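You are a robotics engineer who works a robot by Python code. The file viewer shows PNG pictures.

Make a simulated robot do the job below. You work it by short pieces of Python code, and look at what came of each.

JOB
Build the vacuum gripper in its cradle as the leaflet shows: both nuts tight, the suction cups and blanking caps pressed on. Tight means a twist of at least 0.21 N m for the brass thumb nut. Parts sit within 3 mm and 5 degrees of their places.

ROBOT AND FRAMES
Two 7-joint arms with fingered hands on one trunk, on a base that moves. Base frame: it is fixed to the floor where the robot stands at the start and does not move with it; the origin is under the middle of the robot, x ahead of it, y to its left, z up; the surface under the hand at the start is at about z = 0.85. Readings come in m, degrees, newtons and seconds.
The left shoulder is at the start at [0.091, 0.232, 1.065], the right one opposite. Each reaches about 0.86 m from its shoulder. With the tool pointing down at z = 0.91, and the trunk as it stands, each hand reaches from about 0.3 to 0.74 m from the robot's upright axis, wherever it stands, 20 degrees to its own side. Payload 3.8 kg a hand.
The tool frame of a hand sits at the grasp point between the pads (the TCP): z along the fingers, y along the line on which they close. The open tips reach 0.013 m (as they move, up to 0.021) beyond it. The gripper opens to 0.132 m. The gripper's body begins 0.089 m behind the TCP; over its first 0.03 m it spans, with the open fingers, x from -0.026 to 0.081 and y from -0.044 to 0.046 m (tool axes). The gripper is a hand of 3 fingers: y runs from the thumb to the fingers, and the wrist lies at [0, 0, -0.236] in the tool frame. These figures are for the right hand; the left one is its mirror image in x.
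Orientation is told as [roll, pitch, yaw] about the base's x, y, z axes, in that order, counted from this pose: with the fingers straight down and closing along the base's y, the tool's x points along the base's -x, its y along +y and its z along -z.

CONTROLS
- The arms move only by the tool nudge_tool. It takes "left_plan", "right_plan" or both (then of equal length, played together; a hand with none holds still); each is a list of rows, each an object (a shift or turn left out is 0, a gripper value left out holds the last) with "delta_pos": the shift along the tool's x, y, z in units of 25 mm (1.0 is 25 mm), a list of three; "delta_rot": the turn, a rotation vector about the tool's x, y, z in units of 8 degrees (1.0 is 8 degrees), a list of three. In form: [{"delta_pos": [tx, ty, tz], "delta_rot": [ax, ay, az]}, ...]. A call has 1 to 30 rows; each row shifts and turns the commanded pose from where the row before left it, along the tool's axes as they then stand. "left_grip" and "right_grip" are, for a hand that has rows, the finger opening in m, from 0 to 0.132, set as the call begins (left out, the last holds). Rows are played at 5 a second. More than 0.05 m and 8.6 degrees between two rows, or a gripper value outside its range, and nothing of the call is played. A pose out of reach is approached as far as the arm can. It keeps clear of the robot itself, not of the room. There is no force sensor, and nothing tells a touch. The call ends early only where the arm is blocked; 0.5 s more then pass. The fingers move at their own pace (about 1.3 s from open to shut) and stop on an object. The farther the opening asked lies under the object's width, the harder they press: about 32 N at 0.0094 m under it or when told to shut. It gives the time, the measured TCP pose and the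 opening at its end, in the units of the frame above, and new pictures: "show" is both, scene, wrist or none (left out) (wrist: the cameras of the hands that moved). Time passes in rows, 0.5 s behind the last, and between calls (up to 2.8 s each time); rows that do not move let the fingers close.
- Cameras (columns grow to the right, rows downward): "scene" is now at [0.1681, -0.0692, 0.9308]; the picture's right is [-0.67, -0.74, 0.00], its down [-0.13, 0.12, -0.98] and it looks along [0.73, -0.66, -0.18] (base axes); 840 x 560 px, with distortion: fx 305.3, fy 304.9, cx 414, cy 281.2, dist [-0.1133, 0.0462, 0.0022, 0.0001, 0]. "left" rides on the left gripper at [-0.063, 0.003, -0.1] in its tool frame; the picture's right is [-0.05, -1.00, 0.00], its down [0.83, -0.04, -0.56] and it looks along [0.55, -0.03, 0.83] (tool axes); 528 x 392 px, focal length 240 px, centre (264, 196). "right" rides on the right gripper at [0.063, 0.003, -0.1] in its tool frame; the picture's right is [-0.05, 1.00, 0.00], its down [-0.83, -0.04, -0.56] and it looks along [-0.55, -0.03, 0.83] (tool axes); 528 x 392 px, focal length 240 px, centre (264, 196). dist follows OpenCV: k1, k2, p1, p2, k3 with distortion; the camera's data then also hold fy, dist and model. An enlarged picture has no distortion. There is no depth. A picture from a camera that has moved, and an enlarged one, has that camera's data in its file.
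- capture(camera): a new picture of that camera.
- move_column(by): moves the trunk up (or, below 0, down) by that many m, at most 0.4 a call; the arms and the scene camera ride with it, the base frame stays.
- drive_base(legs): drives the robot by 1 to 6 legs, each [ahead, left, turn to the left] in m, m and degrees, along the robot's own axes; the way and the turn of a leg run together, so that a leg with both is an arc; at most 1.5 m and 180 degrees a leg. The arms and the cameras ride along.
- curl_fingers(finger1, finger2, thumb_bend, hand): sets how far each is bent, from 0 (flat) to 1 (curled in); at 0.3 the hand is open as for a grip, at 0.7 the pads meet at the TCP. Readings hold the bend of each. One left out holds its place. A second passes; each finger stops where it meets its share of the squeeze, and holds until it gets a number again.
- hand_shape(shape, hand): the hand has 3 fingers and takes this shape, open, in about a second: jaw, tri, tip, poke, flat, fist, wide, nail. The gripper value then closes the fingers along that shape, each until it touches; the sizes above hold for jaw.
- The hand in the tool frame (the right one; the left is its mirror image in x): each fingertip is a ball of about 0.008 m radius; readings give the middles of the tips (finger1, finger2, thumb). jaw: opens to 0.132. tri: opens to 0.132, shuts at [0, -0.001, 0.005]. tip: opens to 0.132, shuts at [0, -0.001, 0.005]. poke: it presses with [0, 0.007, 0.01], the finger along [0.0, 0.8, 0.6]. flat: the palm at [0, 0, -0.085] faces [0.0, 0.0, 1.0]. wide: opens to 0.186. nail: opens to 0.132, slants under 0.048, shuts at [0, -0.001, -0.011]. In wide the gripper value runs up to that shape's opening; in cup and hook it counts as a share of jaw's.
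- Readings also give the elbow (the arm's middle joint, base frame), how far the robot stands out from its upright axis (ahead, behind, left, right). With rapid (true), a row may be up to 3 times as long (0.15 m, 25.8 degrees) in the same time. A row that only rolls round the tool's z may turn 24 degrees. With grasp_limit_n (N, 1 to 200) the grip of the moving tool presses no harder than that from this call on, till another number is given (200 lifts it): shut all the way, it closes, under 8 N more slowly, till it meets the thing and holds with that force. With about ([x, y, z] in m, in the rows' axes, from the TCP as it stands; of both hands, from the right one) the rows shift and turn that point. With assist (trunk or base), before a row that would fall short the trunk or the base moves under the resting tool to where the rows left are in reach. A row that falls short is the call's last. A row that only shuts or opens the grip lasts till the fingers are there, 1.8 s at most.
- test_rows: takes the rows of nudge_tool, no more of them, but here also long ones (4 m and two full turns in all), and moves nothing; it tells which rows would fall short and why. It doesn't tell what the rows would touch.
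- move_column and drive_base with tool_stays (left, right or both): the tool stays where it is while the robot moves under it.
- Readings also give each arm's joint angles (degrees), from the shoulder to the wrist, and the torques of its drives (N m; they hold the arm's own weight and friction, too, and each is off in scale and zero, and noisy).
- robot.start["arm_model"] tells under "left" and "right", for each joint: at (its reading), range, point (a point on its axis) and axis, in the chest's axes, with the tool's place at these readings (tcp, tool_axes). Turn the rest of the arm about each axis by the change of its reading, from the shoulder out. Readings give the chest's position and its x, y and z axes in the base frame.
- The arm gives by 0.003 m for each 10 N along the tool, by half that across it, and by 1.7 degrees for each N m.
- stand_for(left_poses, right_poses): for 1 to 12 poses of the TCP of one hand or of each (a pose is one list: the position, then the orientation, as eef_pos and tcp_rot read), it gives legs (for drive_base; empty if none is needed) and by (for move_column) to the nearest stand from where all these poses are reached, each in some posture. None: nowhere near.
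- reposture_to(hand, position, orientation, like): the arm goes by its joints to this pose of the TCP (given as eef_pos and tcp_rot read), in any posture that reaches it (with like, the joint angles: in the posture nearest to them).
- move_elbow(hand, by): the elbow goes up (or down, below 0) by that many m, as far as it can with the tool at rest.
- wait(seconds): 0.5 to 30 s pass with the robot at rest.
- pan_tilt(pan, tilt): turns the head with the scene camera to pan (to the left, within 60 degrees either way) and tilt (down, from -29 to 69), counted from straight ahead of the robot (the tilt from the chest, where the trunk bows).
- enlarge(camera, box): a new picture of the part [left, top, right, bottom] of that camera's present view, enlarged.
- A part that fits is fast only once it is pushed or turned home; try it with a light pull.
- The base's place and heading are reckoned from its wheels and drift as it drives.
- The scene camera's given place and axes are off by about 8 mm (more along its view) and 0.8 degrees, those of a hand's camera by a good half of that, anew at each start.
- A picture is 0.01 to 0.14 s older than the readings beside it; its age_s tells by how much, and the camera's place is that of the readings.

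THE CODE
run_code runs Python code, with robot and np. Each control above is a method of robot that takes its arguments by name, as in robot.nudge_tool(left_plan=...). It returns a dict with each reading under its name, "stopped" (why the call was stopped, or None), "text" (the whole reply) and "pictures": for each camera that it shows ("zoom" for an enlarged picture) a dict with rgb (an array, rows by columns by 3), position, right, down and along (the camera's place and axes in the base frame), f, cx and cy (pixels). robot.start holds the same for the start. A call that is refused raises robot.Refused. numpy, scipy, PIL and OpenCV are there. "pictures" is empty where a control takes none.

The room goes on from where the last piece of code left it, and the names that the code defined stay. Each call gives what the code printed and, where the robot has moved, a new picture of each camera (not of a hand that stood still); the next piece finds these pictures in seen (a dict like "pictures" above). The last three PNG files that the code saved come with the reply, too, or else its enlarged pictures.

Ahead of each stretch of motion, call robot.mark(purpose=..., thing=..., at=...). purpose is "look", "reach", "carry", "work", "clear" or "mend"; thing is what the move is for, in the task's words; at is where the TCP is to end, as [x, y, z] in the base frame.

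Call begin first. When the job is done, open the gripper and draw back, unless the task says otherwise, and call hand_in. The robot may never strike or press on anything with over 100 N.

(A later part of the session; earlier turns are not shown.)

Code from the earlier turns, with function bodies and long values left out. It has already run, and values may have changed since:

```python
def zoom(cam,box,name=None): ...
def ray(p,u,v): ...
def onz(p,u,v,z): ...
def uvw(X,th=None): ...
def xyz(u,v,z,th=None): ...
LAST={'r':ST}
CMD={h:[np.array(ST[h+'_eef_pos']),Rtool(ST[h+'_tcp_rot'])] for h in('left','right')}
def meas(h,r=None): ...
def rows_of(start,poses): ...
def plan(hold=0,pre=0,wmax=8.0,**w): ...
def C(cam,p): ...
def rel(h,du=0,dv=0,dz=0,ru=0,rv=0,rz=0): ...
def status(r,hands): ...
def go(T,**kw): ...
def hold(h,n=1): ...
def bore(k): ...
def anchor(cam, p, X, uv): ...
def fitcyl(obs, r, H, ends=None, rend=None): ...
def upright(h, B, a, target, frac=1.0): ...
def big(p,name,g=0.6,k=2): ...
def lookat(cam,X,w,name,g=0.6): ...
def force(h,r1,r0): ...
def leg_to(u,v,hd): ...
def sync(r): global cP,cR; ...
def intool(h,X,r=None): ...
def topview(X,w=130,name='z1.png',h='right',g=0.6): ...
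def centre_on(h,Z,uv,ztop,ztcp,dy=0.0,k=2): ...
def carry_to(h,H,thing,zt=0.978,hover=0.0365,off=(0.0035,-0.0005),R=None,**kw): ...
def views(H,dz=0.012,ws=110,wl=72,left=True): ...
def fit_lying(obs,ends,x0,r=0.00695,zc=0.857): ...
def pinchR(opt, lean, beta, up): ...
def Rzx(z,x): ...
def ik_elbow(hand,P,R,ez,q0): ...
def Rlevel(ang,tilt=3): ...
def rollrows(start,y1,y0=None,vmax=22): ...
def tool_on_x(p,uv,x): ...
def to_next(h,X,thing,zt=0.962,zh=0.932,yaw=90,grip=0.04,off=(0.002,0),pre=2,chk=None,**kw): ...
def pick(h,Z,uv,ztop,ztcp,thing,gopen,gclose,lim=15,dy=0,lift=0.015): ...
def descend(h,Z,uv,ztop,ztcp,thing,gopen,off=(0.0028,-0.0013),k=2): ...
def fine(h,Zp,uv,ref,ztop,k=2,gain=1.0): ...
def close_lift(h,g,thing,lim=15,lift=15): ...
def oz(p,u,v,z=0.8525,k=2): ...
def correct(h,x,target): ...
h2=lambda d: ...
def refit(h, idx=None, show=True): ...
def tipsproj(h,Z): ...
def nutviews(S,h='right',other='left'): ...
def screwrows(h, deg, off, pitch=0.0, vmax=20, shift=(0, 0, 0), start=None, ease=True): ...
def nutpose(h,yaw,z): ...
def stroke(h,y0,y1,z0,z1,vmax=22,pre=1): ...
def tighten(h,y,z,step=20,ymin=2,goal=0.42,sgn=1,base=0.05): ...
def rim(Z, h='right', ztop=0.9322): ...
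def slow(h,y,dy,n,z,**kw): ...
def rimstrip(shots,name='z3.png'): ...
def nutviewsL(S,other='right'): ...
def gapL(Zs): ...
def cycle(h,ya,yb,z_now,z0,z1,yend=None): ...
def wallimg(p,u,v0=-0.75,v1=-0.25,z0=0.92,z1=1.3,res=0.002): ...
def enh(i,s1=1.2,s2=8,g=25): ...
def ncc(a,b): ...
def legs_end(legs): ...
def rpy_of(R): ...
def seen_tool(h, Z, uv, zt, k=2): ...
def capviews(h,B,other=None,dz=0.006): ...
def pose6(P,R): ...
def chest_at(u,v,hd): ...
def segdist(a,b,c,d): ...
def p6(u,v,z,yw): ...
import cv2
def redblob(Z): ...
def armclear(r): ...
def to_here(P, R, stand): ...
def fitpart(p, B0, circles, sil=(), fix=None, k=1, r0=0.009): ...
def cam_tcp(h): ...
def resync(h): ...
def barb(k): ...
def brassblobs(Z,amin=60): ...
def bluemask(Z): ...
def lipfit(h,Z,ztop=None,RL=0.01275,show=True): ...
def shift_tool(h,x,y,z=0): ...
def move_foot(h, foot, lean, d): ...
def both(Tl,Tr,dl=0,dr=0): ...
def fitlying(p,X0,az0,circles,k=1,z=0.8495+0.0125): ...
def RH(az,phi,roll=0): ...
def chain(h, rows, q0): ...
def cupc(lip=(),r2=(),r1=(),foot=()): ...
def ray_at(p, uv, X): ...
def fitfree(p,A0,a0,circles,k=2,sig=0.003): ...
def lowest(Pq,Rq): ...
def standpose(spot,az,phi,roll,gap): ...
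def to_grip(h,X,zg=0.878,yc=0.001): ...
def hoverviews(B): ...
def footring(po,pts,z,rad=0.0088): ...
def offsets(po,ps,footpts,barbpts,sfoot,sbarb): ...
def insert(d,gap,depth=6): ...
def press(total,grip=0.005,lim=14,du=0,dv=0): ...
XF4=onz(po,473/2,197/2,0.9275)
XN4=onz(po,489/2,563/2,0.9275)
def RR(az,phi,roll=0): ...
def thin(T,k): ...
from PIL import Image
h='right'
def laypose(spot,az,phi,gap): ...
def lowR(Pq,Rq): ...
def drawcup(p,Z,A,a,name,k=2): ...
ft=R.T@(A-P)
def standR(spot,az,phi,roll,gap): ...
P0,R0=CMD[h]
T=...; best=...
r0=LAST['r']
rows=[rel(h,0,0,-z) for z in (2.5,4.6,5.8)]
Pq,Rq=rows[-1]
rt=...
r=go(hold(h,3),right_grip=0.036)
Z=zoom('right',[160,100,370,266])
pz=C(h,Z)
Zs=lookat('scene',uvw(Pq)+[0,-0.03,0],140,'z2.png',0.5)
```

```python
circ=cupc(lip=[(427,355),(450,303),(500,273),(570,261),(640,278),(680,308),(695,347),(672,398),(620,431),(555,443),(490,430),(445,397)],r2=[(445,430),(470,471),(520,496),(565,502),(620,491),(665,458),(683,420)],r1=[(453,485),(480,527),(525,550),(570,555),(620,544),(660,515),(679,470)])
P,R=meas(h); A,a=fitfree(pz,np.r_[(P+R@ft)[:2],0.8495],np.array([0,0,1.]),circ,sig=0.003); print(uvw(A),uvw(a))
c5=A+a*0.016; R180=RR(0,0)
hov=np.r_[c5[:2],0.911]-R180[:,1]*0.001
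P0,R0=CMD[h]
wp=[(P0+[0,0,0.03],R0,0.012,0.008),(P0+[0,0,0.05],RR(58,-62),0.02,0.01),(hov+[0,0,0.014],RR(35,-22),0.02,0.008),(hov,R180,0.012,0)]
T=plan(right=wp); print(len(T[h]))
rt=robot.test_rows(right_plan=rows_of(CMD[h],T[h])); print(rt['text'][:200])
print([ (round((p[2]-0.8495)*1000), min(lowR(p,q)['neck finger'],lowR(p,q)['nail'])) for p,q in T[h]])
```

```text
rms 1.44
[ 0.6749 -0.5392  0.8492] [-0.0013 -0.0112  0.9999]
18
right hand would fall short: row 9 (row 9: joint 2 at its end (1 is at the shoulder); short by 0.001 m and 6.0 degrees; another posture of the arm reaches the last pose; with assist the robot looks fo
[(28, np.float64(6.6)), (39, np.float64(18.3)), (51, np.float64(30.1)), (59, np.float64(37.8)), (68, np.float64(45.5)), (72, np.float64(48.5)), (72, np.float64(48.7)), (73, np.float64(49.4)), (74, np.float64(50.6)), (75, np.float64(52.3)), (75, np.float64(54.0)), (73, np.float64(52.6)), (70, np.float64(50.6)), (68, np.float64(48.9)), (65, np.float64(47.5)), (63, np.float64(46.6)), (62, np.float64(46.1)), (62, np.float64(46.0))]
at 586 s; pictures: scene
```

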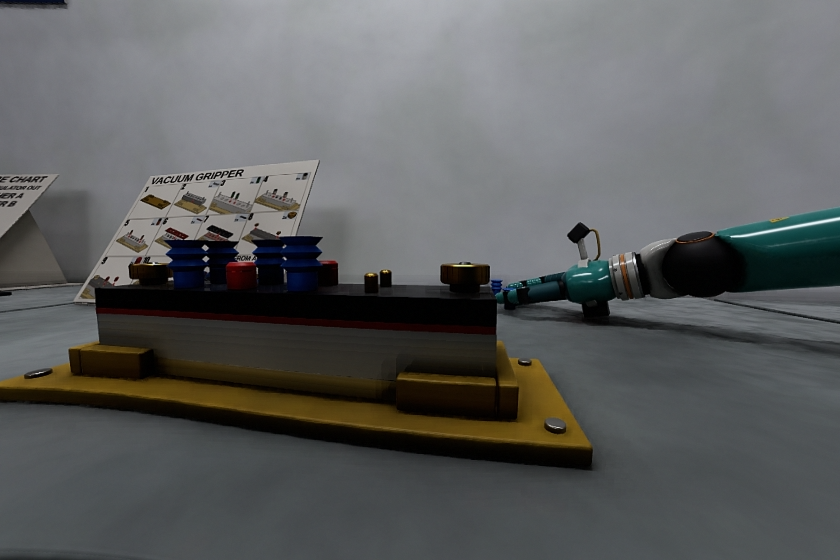

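```python
for a1,p1,a2,p2,aE in [(60,-62,58,-22,0),(60,-60,60,-25,20),(61,-60,62,-25,30),(60,-62,60,-25,45),(60,-62,60,-25,60)]:
    RE=RR(aE,0); hov=np.r_[c5[:2],0.911]-RE[:,1]*0.001
    wp=[(P0+[0,0,0.03],R0,0.012,0.008),(P0+[0,0,0.05],RR(a1,p1),0.02,0.01),(hov+[0,0,0.014],RR(a2,p2),0.02,0.008),(hov,RE,0.012,0)]
    T=plan(right=wp)
    rt=robot.test_rows(right_plan=rows_of(CMD[h],T[h])); print((a1,p1,a2,p2,aE),len(T[h]),rt['text'][:160].split('\n')[0])
```

```text
(60, -62, 58, -22, 0) 20 every row is in reach
(60, -60, 60, -25, 20) 18 every row is in reach
(61, -60, 62, -25, 30) 17 every row is in reach
(60, -62, 60, -25, 45) 15 every row is in reach
(60, -62, 60, -25, 60) 15 every row is in reach
at 586 s; pictures: scene
```

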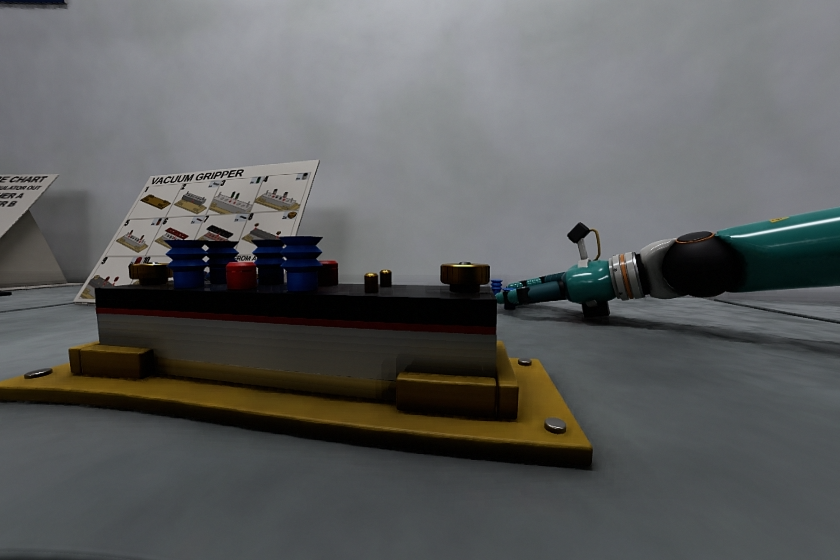

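```python
RE=RR(42,0); hov=np.r_[c5[:2],0.911]-RE[:,1]*0.001
wp=[(P0+[0,0,0.03],R0,0.012,0.008),(P0+[0,0,0.05],RR(60,-62),0.02,0.01),(hov+[0,0,0.014],RR(60,-25),0.02,0.008),(hov,RE,0.012,0)]
T=plan(right=wp,pre=1)
robot.mark(purpose='mend',thing='dropped suction cup, now upright: take the top grip',at=[float(c5[0]),float(c5[1]),0.873])
r=go(T,right_grip=0.042,grasp_limit_n=200)
Z=zoom('right',[180,110,350,236]); big(Z,'z1.png',0.6); XR=lipfit(h,Z,0.882)
```

```text
right t 590.3 uvz [ 0.6739 -0.54    0.9115] rpy [  -0.1   -0.1 -137.9] | meas-cmd mm [-0.4 -1.3  0.5] deg [ 0.1 -0.1 -0.1] gap 0.0411
   q [0.5, 136.6, 13.2, 89.8, -47.5, 70.6, -79.0] tq [8.31, 8.76, 4.26, -4.11, 0.07, 0.15, 0.04] 
   tips [[0.0123, 0.0293, 0.005], [-0.0121, 0.0296, 0.0051], [-0.0004, -0.0301, 0.0042]] bend [0.57, 0.57, 0.57]
right lip at given z [ 0.675  -0.5397  0.882 ] radius 12.86 tool [ 1.1  0.7 29.5] | by size [ 0.6754 -0.5394  0.8831] tool [ 1.6  0.7 28.4] inl 1.00
at 590 s; pictures: scene, right, z1.png
```

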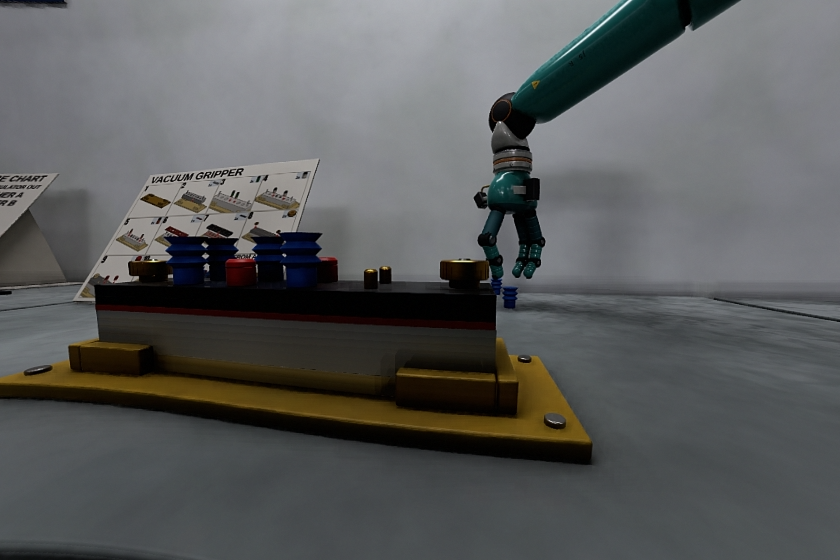

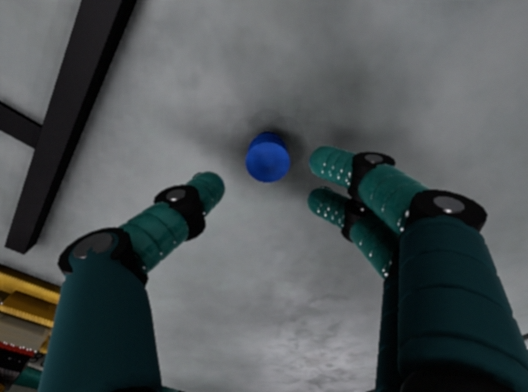

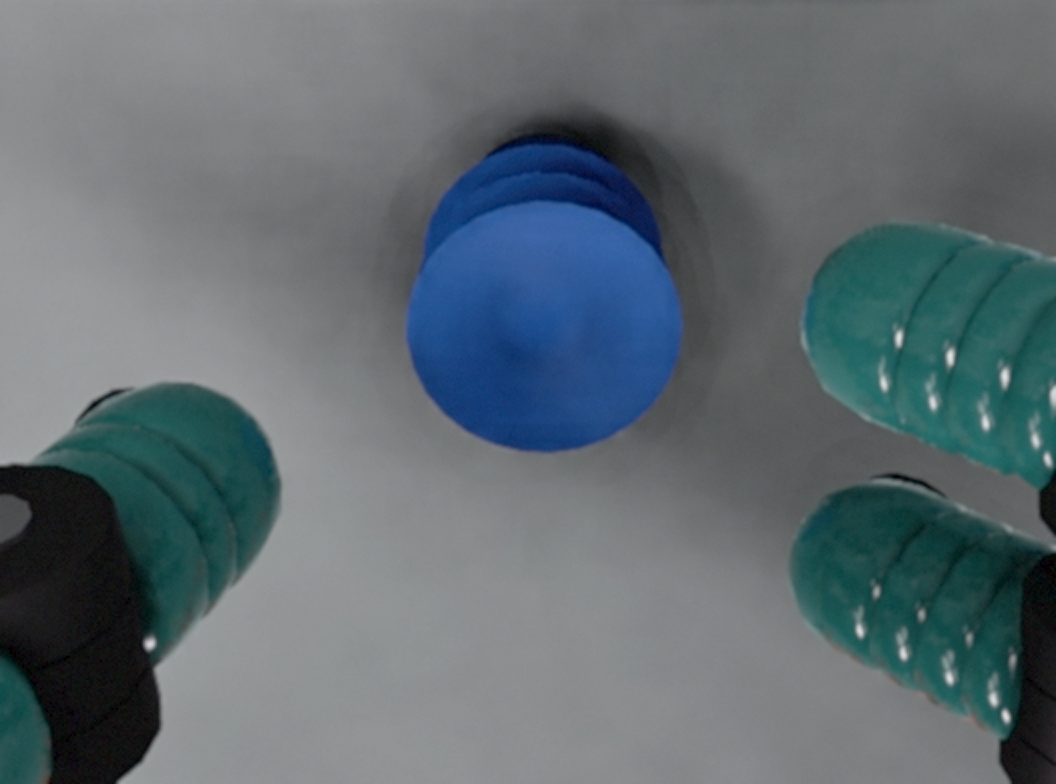

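```python
print(uvw(XF4) if abs(XF4[0]-0.374)>0.01 else XF4, XN4)
B4=np.array([0.3741,-0.4185,0.9275])
rows=[(CMD[h][0]+[0,0,0.06],RR(35,0)),(xyz(0.45,-0.44,0.985),RR(5,0)),(xyz(B4[0],B4[1],0.98),RR(0,0)),(xyz(B4[0],B4[1],0.935),RR(0,0))]
print(robot.test_rows(right_plan=rows_of(CMD[h],rows))['text'][:200])
print([(round(e,1),q.round().astype(int).tolist()) for e,q in chain(h,rows,LAST['r']['right_joint angles'])])
r=go(plan(right=to_grip(h,XR[0],zg=0.8728,yc=0.001)),right_grip=0.036)
Z=zoom('right',[180,120,350,266]); big(Z,'z1.png',0.6); XR=lipfit(h,Z,0.882)
```

```text
[ 0.3741 -0.4185  0.9275] [ 0.1822 -0.51    0.9275]
every row is in reach
right fingertips at the last pose, as now bent (base frame): [[0.212, -0.554, 0.931], [0.19, -0.545, 0.931], [0.221, -0.494, 0.932]]
[(np.float64(0.0), [6, 139, 12, 85, -44, 78, -74]), (np.float64(0.0), [12, 147, 34, 116, -40, 73, -4]), (np.float64(0.0), [-2, 147, 59, 120, -45, 75, 20]), (np.float64(0.0), [-9, 147, 60, 125, -52, 70, 24])]
right t 591.7 uvz [ 0.6765 -0.5384  0.8706] rpy [  -0.1   -0.1 -137.9] | meas-cmd mm [ 1.7 -0.7 -1.7] deg [ 0.1 -0.1 -0.1] gap 0.0357
   q [-7.4, 135.0, 17.8, 90.9, -50.8, 66.1, -77.1] tq [9.02, 7.41, 4.34, -3.38, -0.04, 0.04, 0.05] 
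   tips [[0.0122, 0.0252, 0.0057], [-0.013, 0.0249, 0.0053], [0.0004, -0.0266, 0.0041]] bend [0.6, 0.6, 0.59]
right lip at given z [ 0.6754 -0.5392  0.882 ] radius 12.78 tool [ -1.4  -0.1 -11.4] | by size [ 0.6755 -0.5391  0.8822] tool [ -1.2  -0.1 -11.6] inl 1.00
at 592 s; pictures: scene, right, z1.png
```

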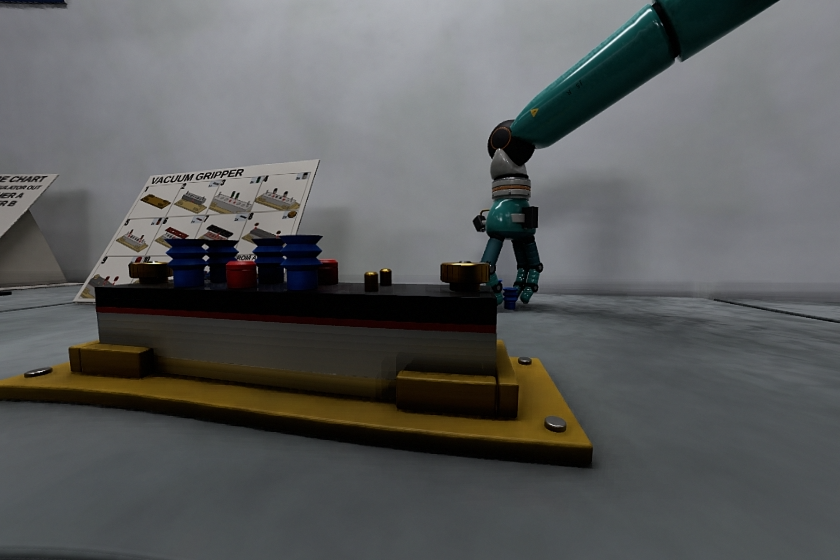

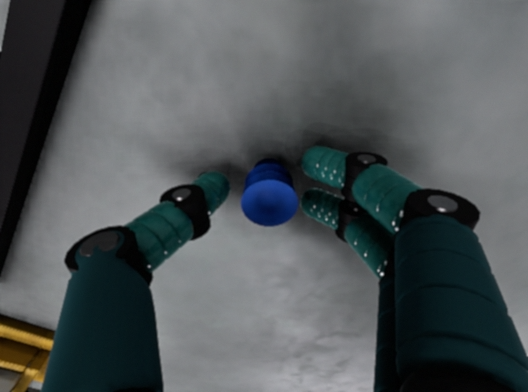

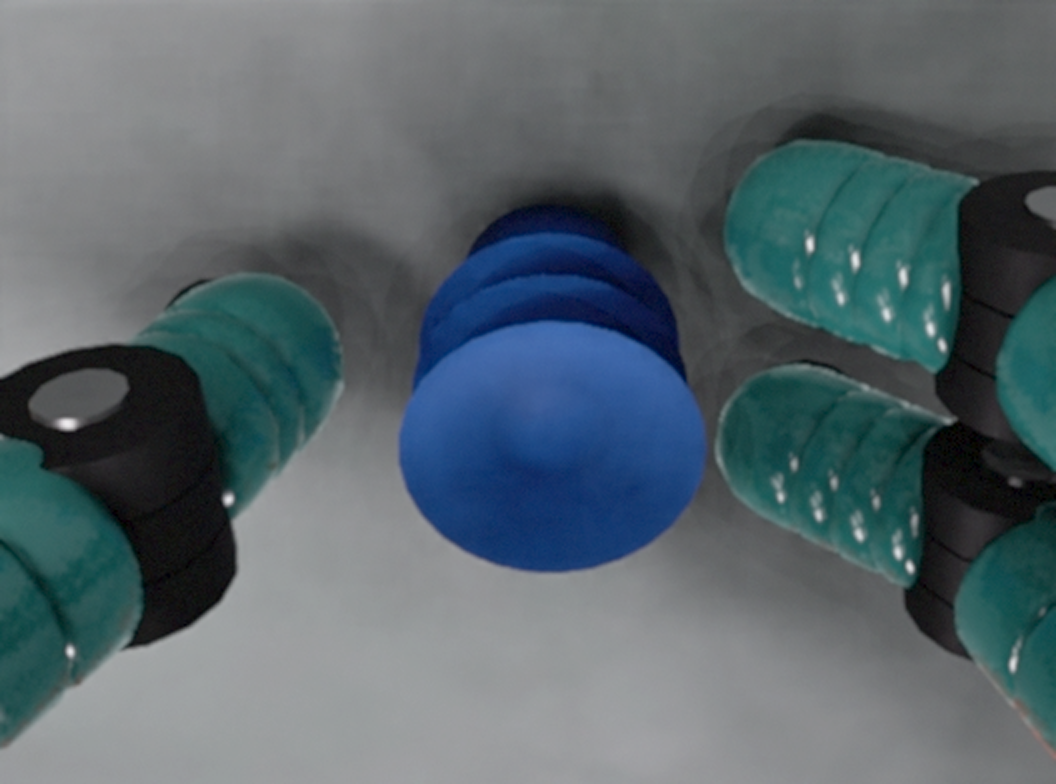

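```python
r=go({h:[shift_tool(h,-0.9,-1.0,-2.2)]*2})
Z=zoom('right',[180,120,350,266]); XR=lipfit(h,Z,0.882)
r=go(hold(h,4),right_grip=0.0145,grasp_limit_n=10)
Z=zoom('right',[180,120,350,266]); big(Z,'z1.png',0.6); XR2=lipfit(h,Z,0.882)
Zs=lookat('scene',uvw(c5),140,'z2.png',0.5)
```

```text
right t 592.2 uvz [ 0.6737 -0.5377  0.8736] rpy [  -0.1   -0.1 -137.9] | meas-cmd mm [ 0.3 -0.2 -0.9] deg [ 0.1 -0.1 -0.1] gap 0.0357
   q [-6.8, 135.0, 17.7, 91.3, -50.9, 66.4, -76.7] tq [9.23, 7.2, 4.14, -3.4, -0.05, 0.15, 0.08] 
   tips [[0.0122, 0.0252, 0.0057], [-0.013, 0.0249, 0.0053], [0.0004, -0.0266, 0.0041]] bend [0.6, 0.6, 0.59]
right lip at given z [ 0.6741 -0.5394  0.882 ] radius 12.94 tool [-0.8  1.5 -8.4] | by size [ 0.6748 -0.5387  0.8833] tool [ 0.1  1.5 -9.7] inl 1.00
right t 594.0 uvz [ 0.6737 -0.5379  0.8734] rpy [  -0.1   -0.1 -137.9] | meas-cmd mm [ 0.3 -0.4 -1.1] deg [ 0.1 -0.1 -0.1] gap 0.0182
   q [-6.8, 135.0, 17.7, 91.3, -50.9, 66.4, -76.7] tq [9.04, 7.19, 4.28, -3.59, -0.03, 0.1, 0.04] 
   tips [[0.0116, 0.016, 0.0057], [-0.0116, 0.0178, 0.0046], [-0.0002, -0.0163, 0.0026]] bend [0.65, 0.65, 0.65]
right lip at given z [ 0.6736 -0.5391  0.882 ] radius 13.20 tool [-0.9  0.7 -8.6] | by size [ 0.6752 -0.5376  0.8851] tool [  1.2   0.7 -11.7] inl 0.96
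at 594 s; pictures: scene, right, z1.png, z2.png
```

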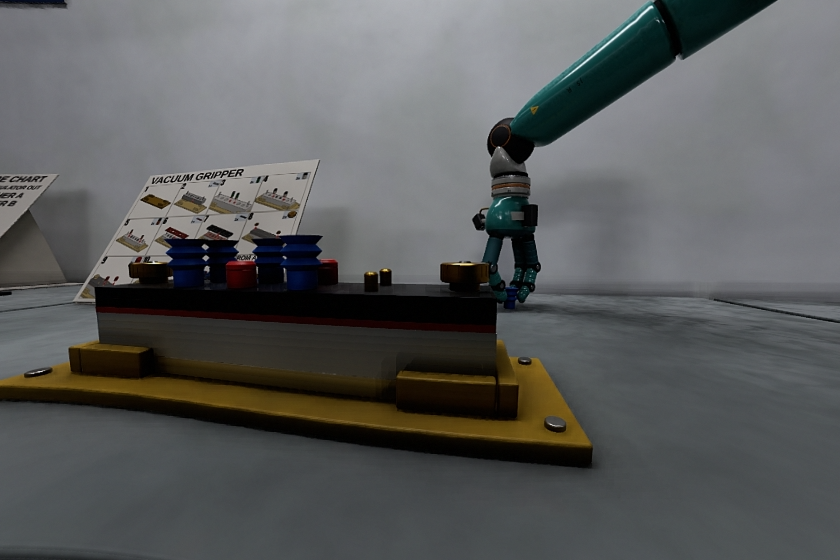

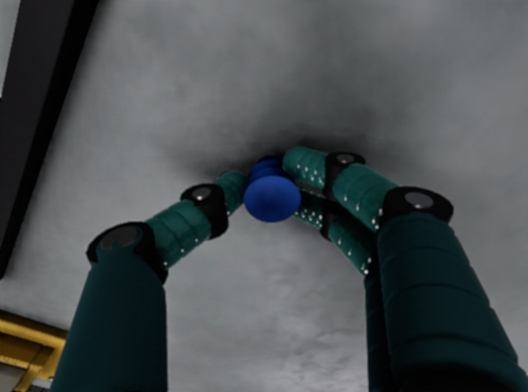

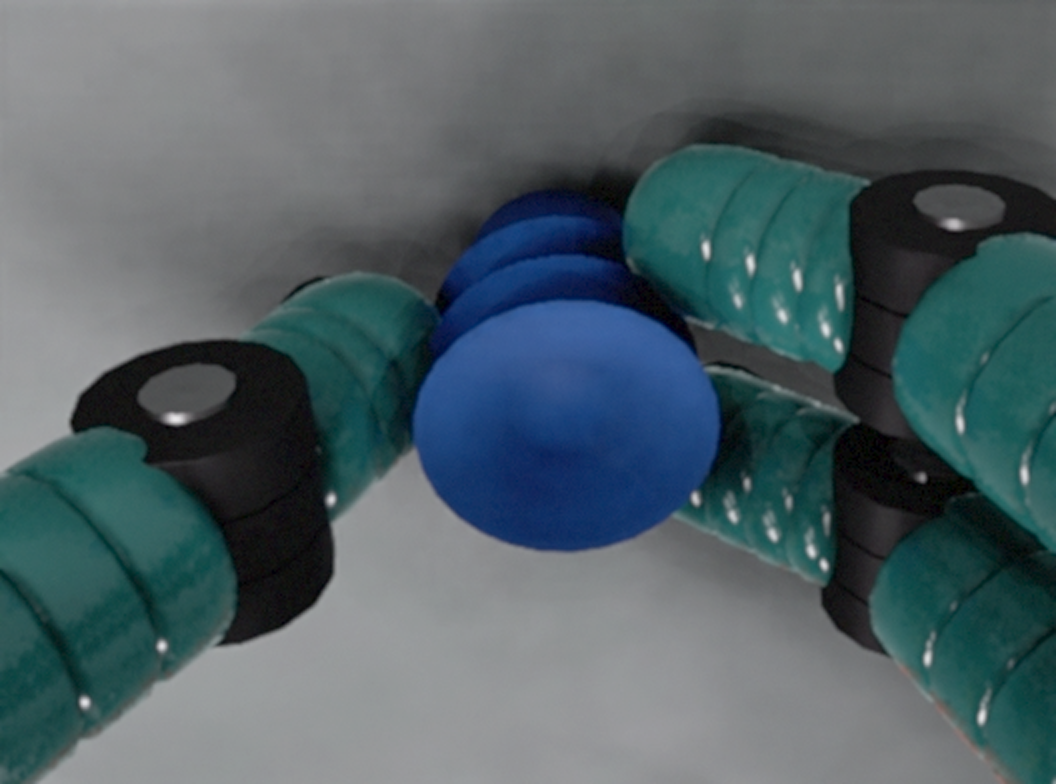

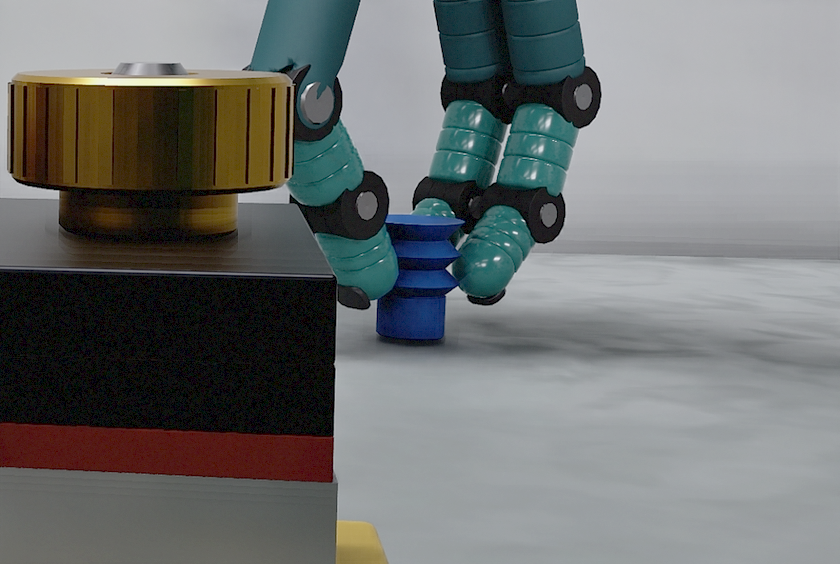

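```python
Zb=zoom('right',[180,120,350,266]); XR3=lipfit(h,Zb,0.882)
def cen(Z): m=bluemask(Z); ys,xs=np.nonzero(m); return xs.mean().round(2),ys.mean().round(2),len(xs)
print(cen(Z),cen(Zb))
circ=cupc(lip=[(413,430),(435,362),(490,317),(565,299),(640,315),(695,360),(720,425),(700,490),(640,537),(565,551),(490,536),(435,492)],r2=[(440,333),(475,287),(520,263),(565,254),(610,259)],r1=[(440,292),(470,250),(510,225),(560,215),(600,220)],foot=[(485,224),(510,202),(555,190),(600,200)])
P,R=meas(h); A,a=fitfree(C(h,Z),np.r_[c5[:2],0.8495],np.array([0,0,1.]),circ,sig=0.002); ft=R.T@(A-P); at=R.T@a; print((ft*1000).round(1),at.round(3),uvw(A),uvw(a))
```

```text
right lip at given z [ 0.6736 -0.539   0.882 ] radius 13.27 tool [-0.8  0.7 -8.6] | by size [ 0.6754 -0.5374  0.8855] tool [  1.6   0.7 -12.2] inl 0.92
(np.float64(278.72), np.float64(194.6), 19561) (np.float64(278.72), np.float64(194.16), 19685)
rms 1.68
[-0.7  0.5 21.7] [ 0.02  0.01 -1.  ] [ 0.6735 -0.5387  0.8517] [0.0238 0.006  0.9997]
at 594 s; pictures: 1574_zoom.png
```

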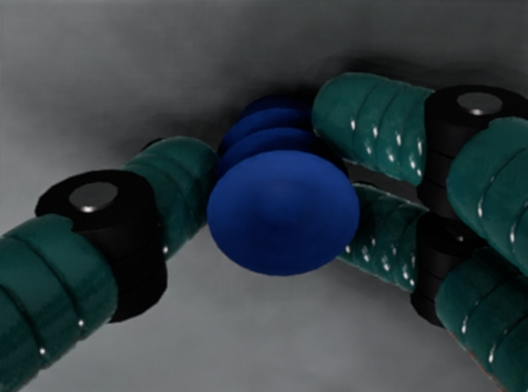

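```python
P0,R0=CMD[h]; R180=RR(0,0)
Hv=xyz(B4[0],B4[1],B4[2]+0.009)-R180@ft
robot.mark(purpose='carry',thing='blue suction cup to the far right barb',at=[float(x) for x in Hv-[0,0,0.02]])
wp=[(P0+[0,0,0.035],R0,0.018,0.02),(xyz(0.52,-0.47,0.968),RR(14,0),0.035,0.05),(Hv+[0,0,0.016],R180,0.03,0.012),(Hv,R180,0.008,0)]
T=plan(right=wp); print(len(T[h]),[uvw(p).round(3).tolist() for p,_ in T[h]])
r=go(T)
ps,po,pp=hoverviews(B4)
```

```text
15 [[0.673, -0.538, 0.881], [0.673, -0.537, 0.898], [0.656, -0.53, 0.916], [0.626, -0.517, 0.927], [0.597, -0.504, 0.939], [0.567, -0.491, 0.95], [0.538, -0.478, 0.96], [0.509, -0.467, 0.966], [0.481, -0.456, 0.97], [0.454, -0.446, 0.971], [0.426, -0.437, 0.972], [0.399, -0.427, 0.973], [0.378, -0.419, 0.972], [0.375, -0.418, 0.964], [0.375, -0.418, 0.958]]
right t 597.5 uvz [ 0.375  -0.4195  0.9579] rpy [   0.2   -0.5 -179.6] | meas-cmd mm [ 0.2 -1.5 -0.3] deg [-0.2 -0.5 -0.4] gap 0.0182
   q [-6.9, 145.9, 61.8, 122.0, -48.5, 74.4, 22.0] tq [8.29, 0.91, 3.89, -3.56, -0.11, 0.02, 0.0] 
   tips [[0.0116, 0.016, 0.0057], [-0.0116, 0.0178, 0.0046], [-0.0002, -0.0163, 0.0026]] bend [0.65, 0.65, 0.65]
at 597 s; pictures: scene, right, z1.png, z2.png, z3.png
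```

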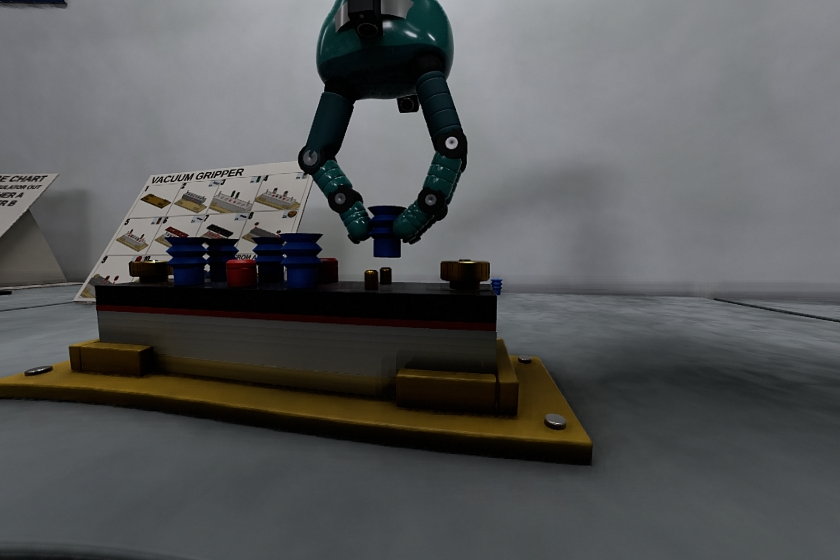

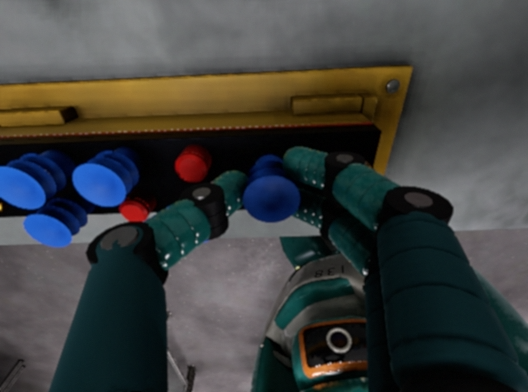

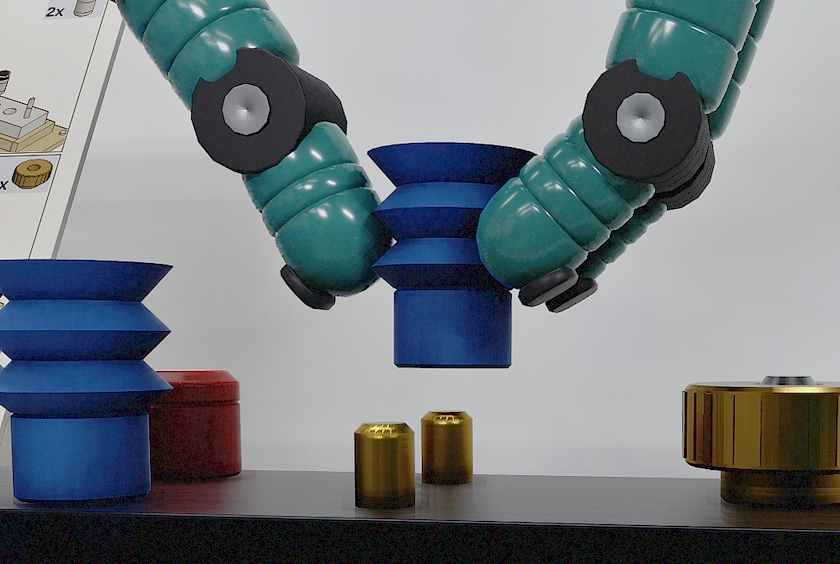

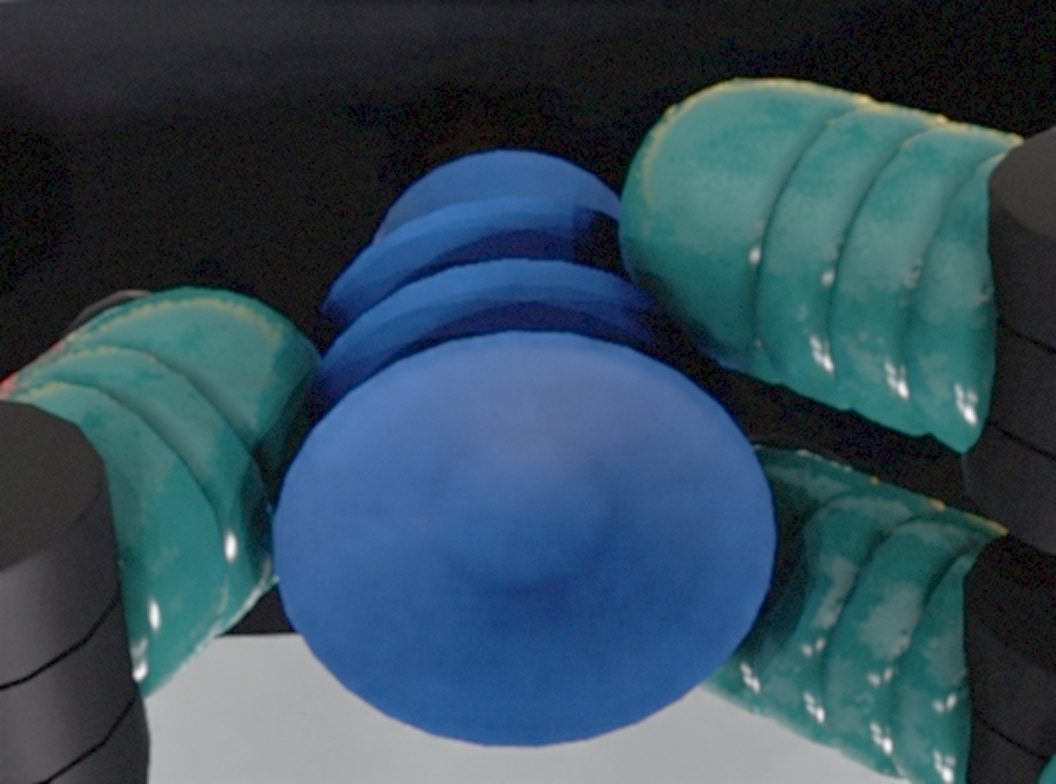

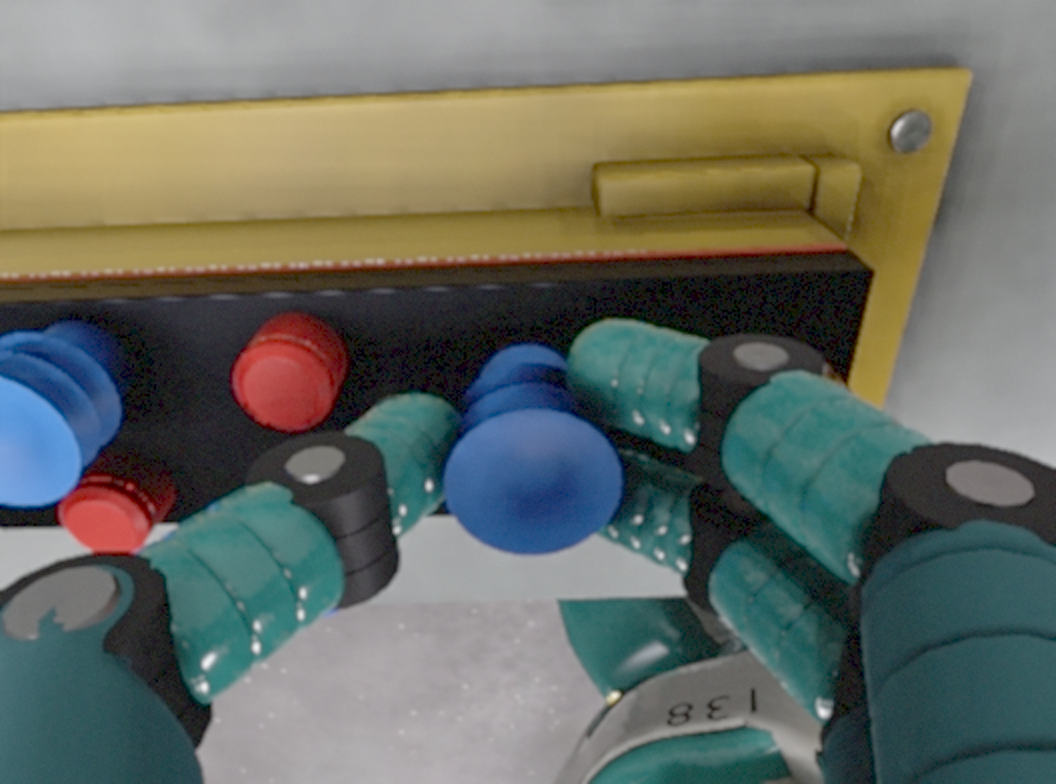

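```python
old=np.array(Image.open('r.png').convert('RGB')); pc=robot.capture(camera='right')['pictures']['right']; new=np.array(Image.fromarray(pc['rgb']).resize((1056,784))); pcc=C(h,pc)
def redc(im,box):
    l,t,r_,b=box; s=im[t:b,l:r_].astype(float); m=(s[...,0]>1.8*s[...,1]+15)&(s[...,0]>1.8*s[...,2]+15); ys,xs=np.nonzero(m); return np.array([xs.mean()+l,ys.mean()+t]),m.sum()
co,no=redc(old,(330,275,440,375)); cn,nn=redc(new,(330,275,440,375)); print(co,no,cn,nn)
s=old[295:345,505:560].astype(float); m=(s[...,0]>45); ys,xs=np.nonzero(m); bo=np.array([xs.mean()+505,ys.mean()+295]); print('barb old',bo,m.sum())
def match(box):
    l,t,r_,b=box; g=lambda im:cv2.cvtColor(im,cv2.COLOR_RGB2GRAY); res=cv2.matchTemplate(g(new)[t-25:b+25,l-25:r_+25],g(old)[t:b,l:r_],cv2.TM_CCOEFF_NORMED); _,v,_,loc=cv2.minMaxLoc(res); return np.array(loc)-25,round(v,2)
print(match((335,280,430,365)),match((700,200,800,290)),match((750,110,840,200)),match((130,290,290,410)))
bn=bo+(cn-co)
Xb=onz(pcc,bn[0]/2,bn[1]/2,0.9245); print('barb',uvw(Xb))
gapm=(ray_at(ps,(452.5,367),xyz(*B4))[2]-ray_at(ps,(447,411),xyz(*B4))[2]); print('gap',gapm)
Xf,e=footring(po,[(380,228),(410,188),(455,159),(510,150),(565,163),(605,192)],0.9275+gapm+0.0003); print('foot',uvw(Xf),e,'d',(uvw(Xb-Xf)*1000).round(1))
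dr=ray(ps,447,411); n=np.array([-dr[1],dr[0],0]); n/=np.linalg.norm(n); print('along',uvw(n),'scene',(ray_at(ps,(447,411),Xb)-ray_at(ps,(452.5,367),Xb))@n*1000,'hand',(Xb-Xf)@n*1000)
print('size: foot px 116.5 barb px 51.5')
```

```text
[381.9506 324.9252] 4437 [385.0235 328.5977] 4474
barb old [530.6984 318.1902] 368
(array([2, 3]), 0.96) (array([2, 5]), 0.96) (array([1, 4]), 0.61) (array([3, 3]), 1.0)
barb [ 0.3749 -0.4179  0.9245]
gap 0.006761437960343897
foot [ 0.3743 -0.4192  0.9346] 0.1077599996671414 d [  0.6   1.3 -10.1]
along [-0.2698  0.9629  0.    ] scene 0.9184694221896542 hand 1.103545069385861
size: foot px 116.5 barb px 51.5
at 597 s; pictures: none, as the robot has not moved
```

```python
r0=LAST['r']
r=insert(np.array([0.7,1.2]),6.8); print(force(h,r,r0))
Zs=lookat('scene',B4+[0,0,0.012],190,'z1.png',0.45); Zo=zoom('right',[180,120,350,266]); big(Zo,'z2.png',0.5)
```

```text
right t 599.1 uvz [ 0.3761 -0.4168  0.9455] rpy [   0.2   -0.5 -179.6] | meas-cmd mm [0.6 0.  0.1] deg [-0.2 -0.5 -0.4] gap 0.0167
   q [-8.0, 146.4, 60.7, 122.8, -49.9, 72.2, 22.3] tq [8.26, 1.38, 3.97, -3.79, -0.15, 0.15, 0.05] 
   tips [[0.0115, 0.0143, 0.0046], [-0.0128, 0.0146, 0.0031], [0.0001, -0.0147, 0.0038]] bend [0.67, 0.66, 0.65]
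[ 0.3 -0.3  0.6]
at 599 s; pictures: scene, right, z1.png, z2.png
```

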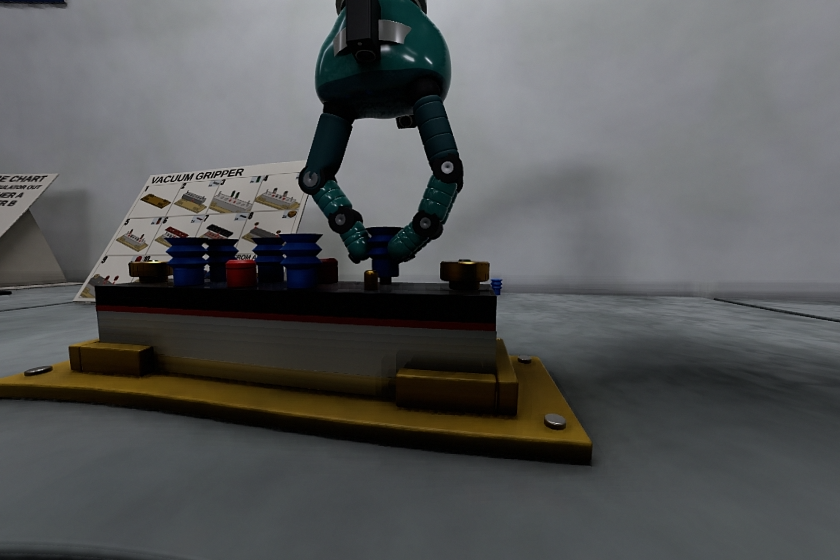

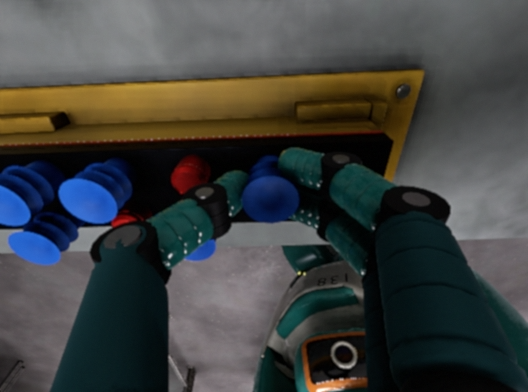

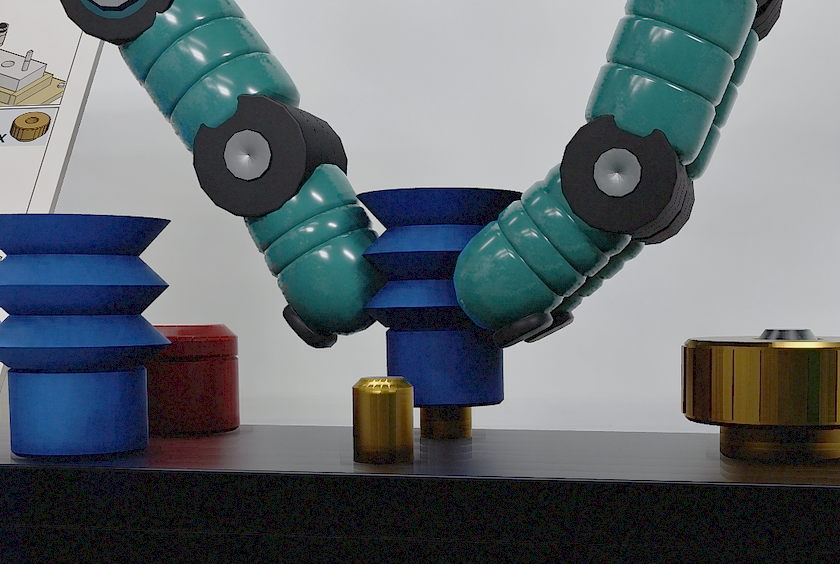

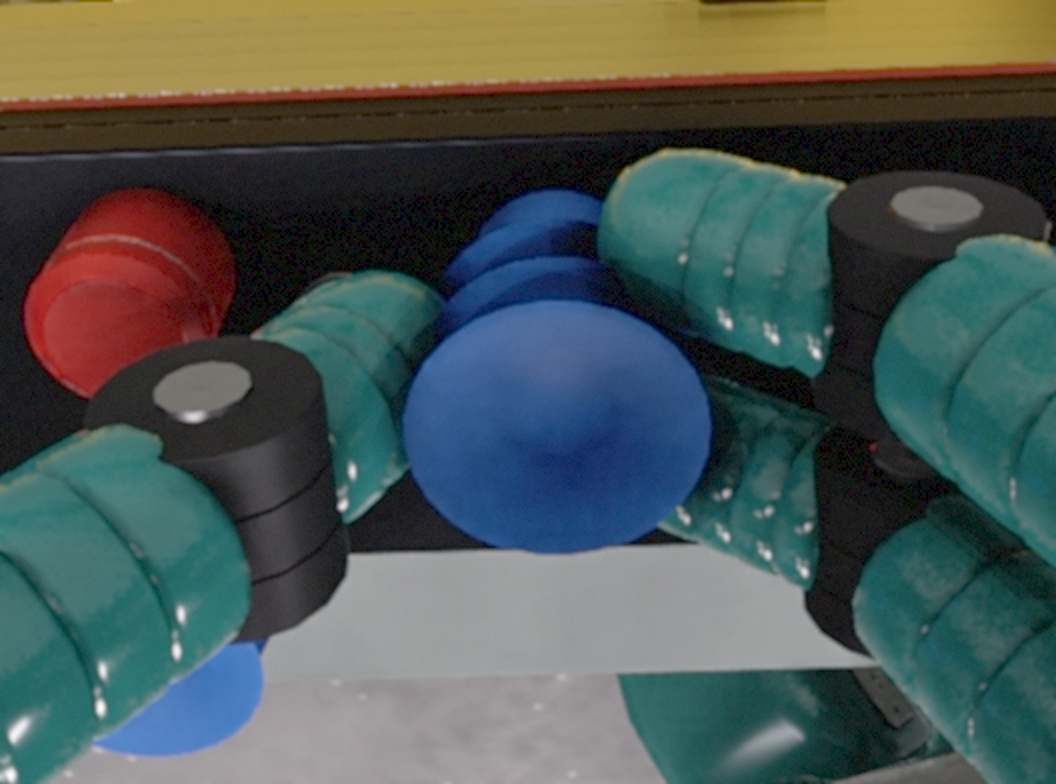

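```python
robot.mark(purpose='work',thing='press the suction cup home on the far right barb',at=[float(x) for x in CMD[h][0]-[0,0,0.007]])
r=press(10.0,du=-0.5,dv=-0.3); print(force(h,r,r0))
Zs=lookat('scene',B4+[0,0,0.006],150,'z1.png',0.45)
```

```text
right t 600.4 uvz [ 0.3759 -0.4186  0.9409] rpy [ -0.2  -0.2 180. ] | meas-cmd mm [ 0.9 -1.5  5.5] deg [ 0.2 -0.2  0. ] gap 0.0154
   q [-10.9, 145.6, 63.4, 123.6, -52.1, 72.6, 24.5] tq [5.89, 1.42, 1.86, -1.16, 0.0, 0.25, 0.08] 
   tips [[0.0121, 0.0135, 0.004], [-0.012, 0.0138, 0.0037], [0.0001, -0.0147, 0.0027]] bend [0.67, 0.67, 0.66]
[-0.3 -1.3 -8.9]
at 600 s; pictures: scene, right, z1.png
```

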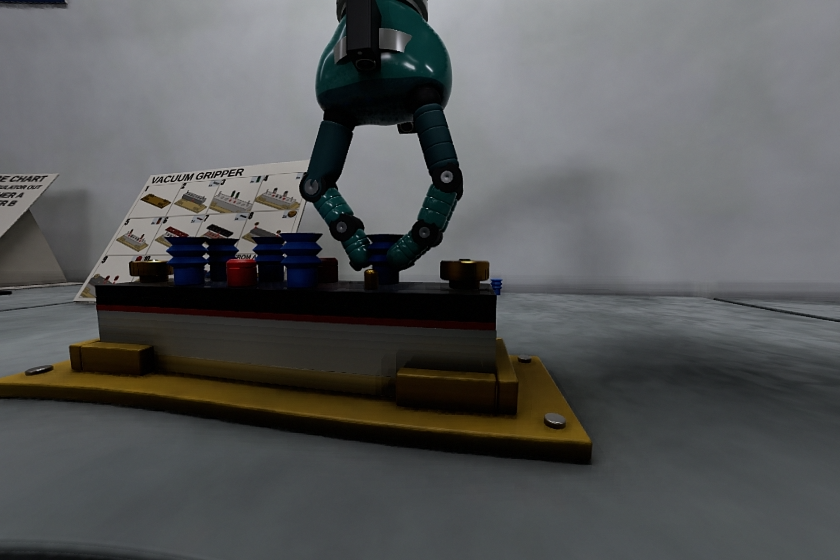

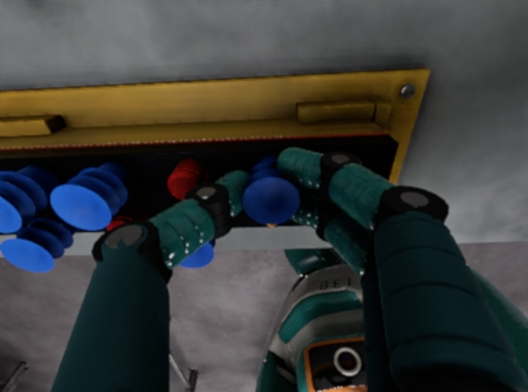

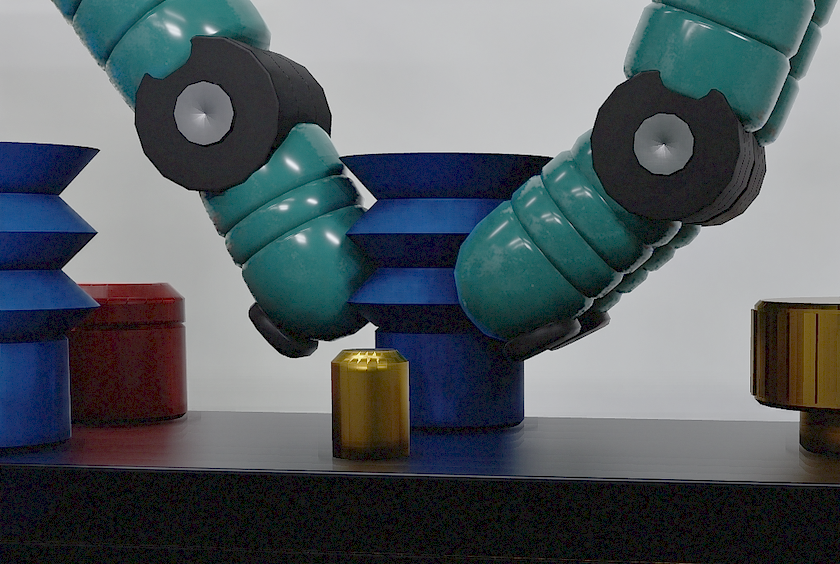

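```python
Zs=lookat('scene',B4+[0,0,-0.006],70,'z1.png',0.35); p_=C('scene',Zs)
print(r['right_eef_pos'])
```

```text
[0.212, -0.5211, 0.9409]
at 600 s; pictures: z1.png
```

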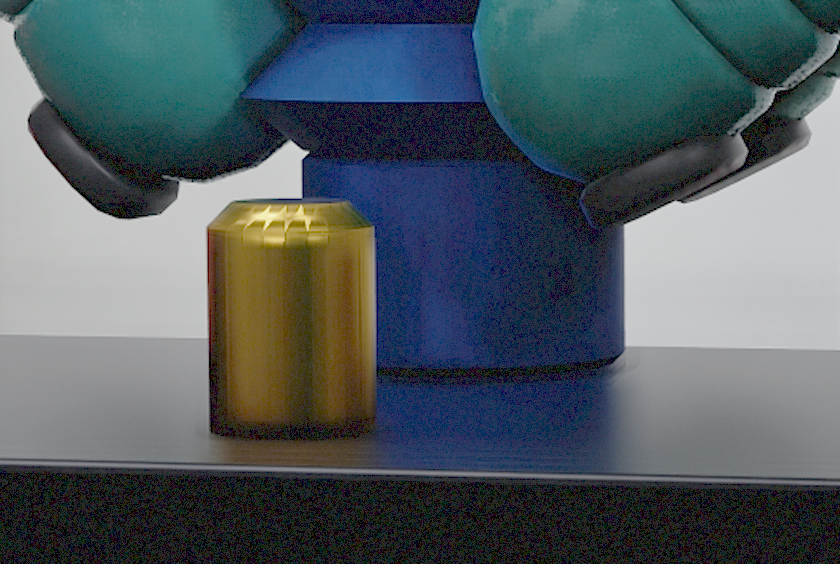

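```python
r=go({h:[rel(h,0,0,-1.5)]*2}); print(force(h,r,r0))
Zs=lookat('scene',B4+[0,0,-0.006],70,'z1.png',0.35)
r=go({h:[rel(h,0,0,z) for z in (4,7.5,9.0)]}); print(force(h,r,r0))
Zs=lookat('scene',B4+[0,0,-0.006],70,'z2.png',0.35)
```

```text
right t 600.9 uvz [ 0.3765 -0.4169  0.9398] rpy [ -0.3  -0.1 180. ] | meas-cmd mm [1.6 0.3 5.9] deg [ 0.3 -0.1  0. ] gap 0.0157
   q [-10.9, 145.6, 63.4, 123.7, -52.3, 72.4, 24.6] tq [4.84, 2.32, 1.15, -0.57, 0.17, 0.31, 0.04] 
   tips [[0.0121, 0.0135, 0.004], [-0.012, 0.0138, 0.0037], [0.0001, -0.0147, 0.0027]] bend [0.67, 0.67, 0.66]
[ -0.8  -1.7 -12. ]
right t 601.7 uvz [ 0.3759 -0.4184  0.9417] rpy [  0.1  -0.3 179.9] | meas-cmd mm [ 1.  -1.3 -1.2] deg [-0.1 -0.3  0.1] gap 0.0148
   q [-10.6, 145.8, 63.3, 123.4, -51.7, 72.9, 24.4] tq [9.56, 0.37, 4.59, -3.94, -0.01, 0.25, 0.02] 
   tips [[0.0121, 0.0135, 0.004], [-0.012, 0.0138, 0.0037], [0.0001, -0.0148, 0.0034]] bend [0.67, 0.67, 0.66]
[ 0.  -1.1  4.2]
at 602 s; pictures: scene, z1.png, z2.png
```

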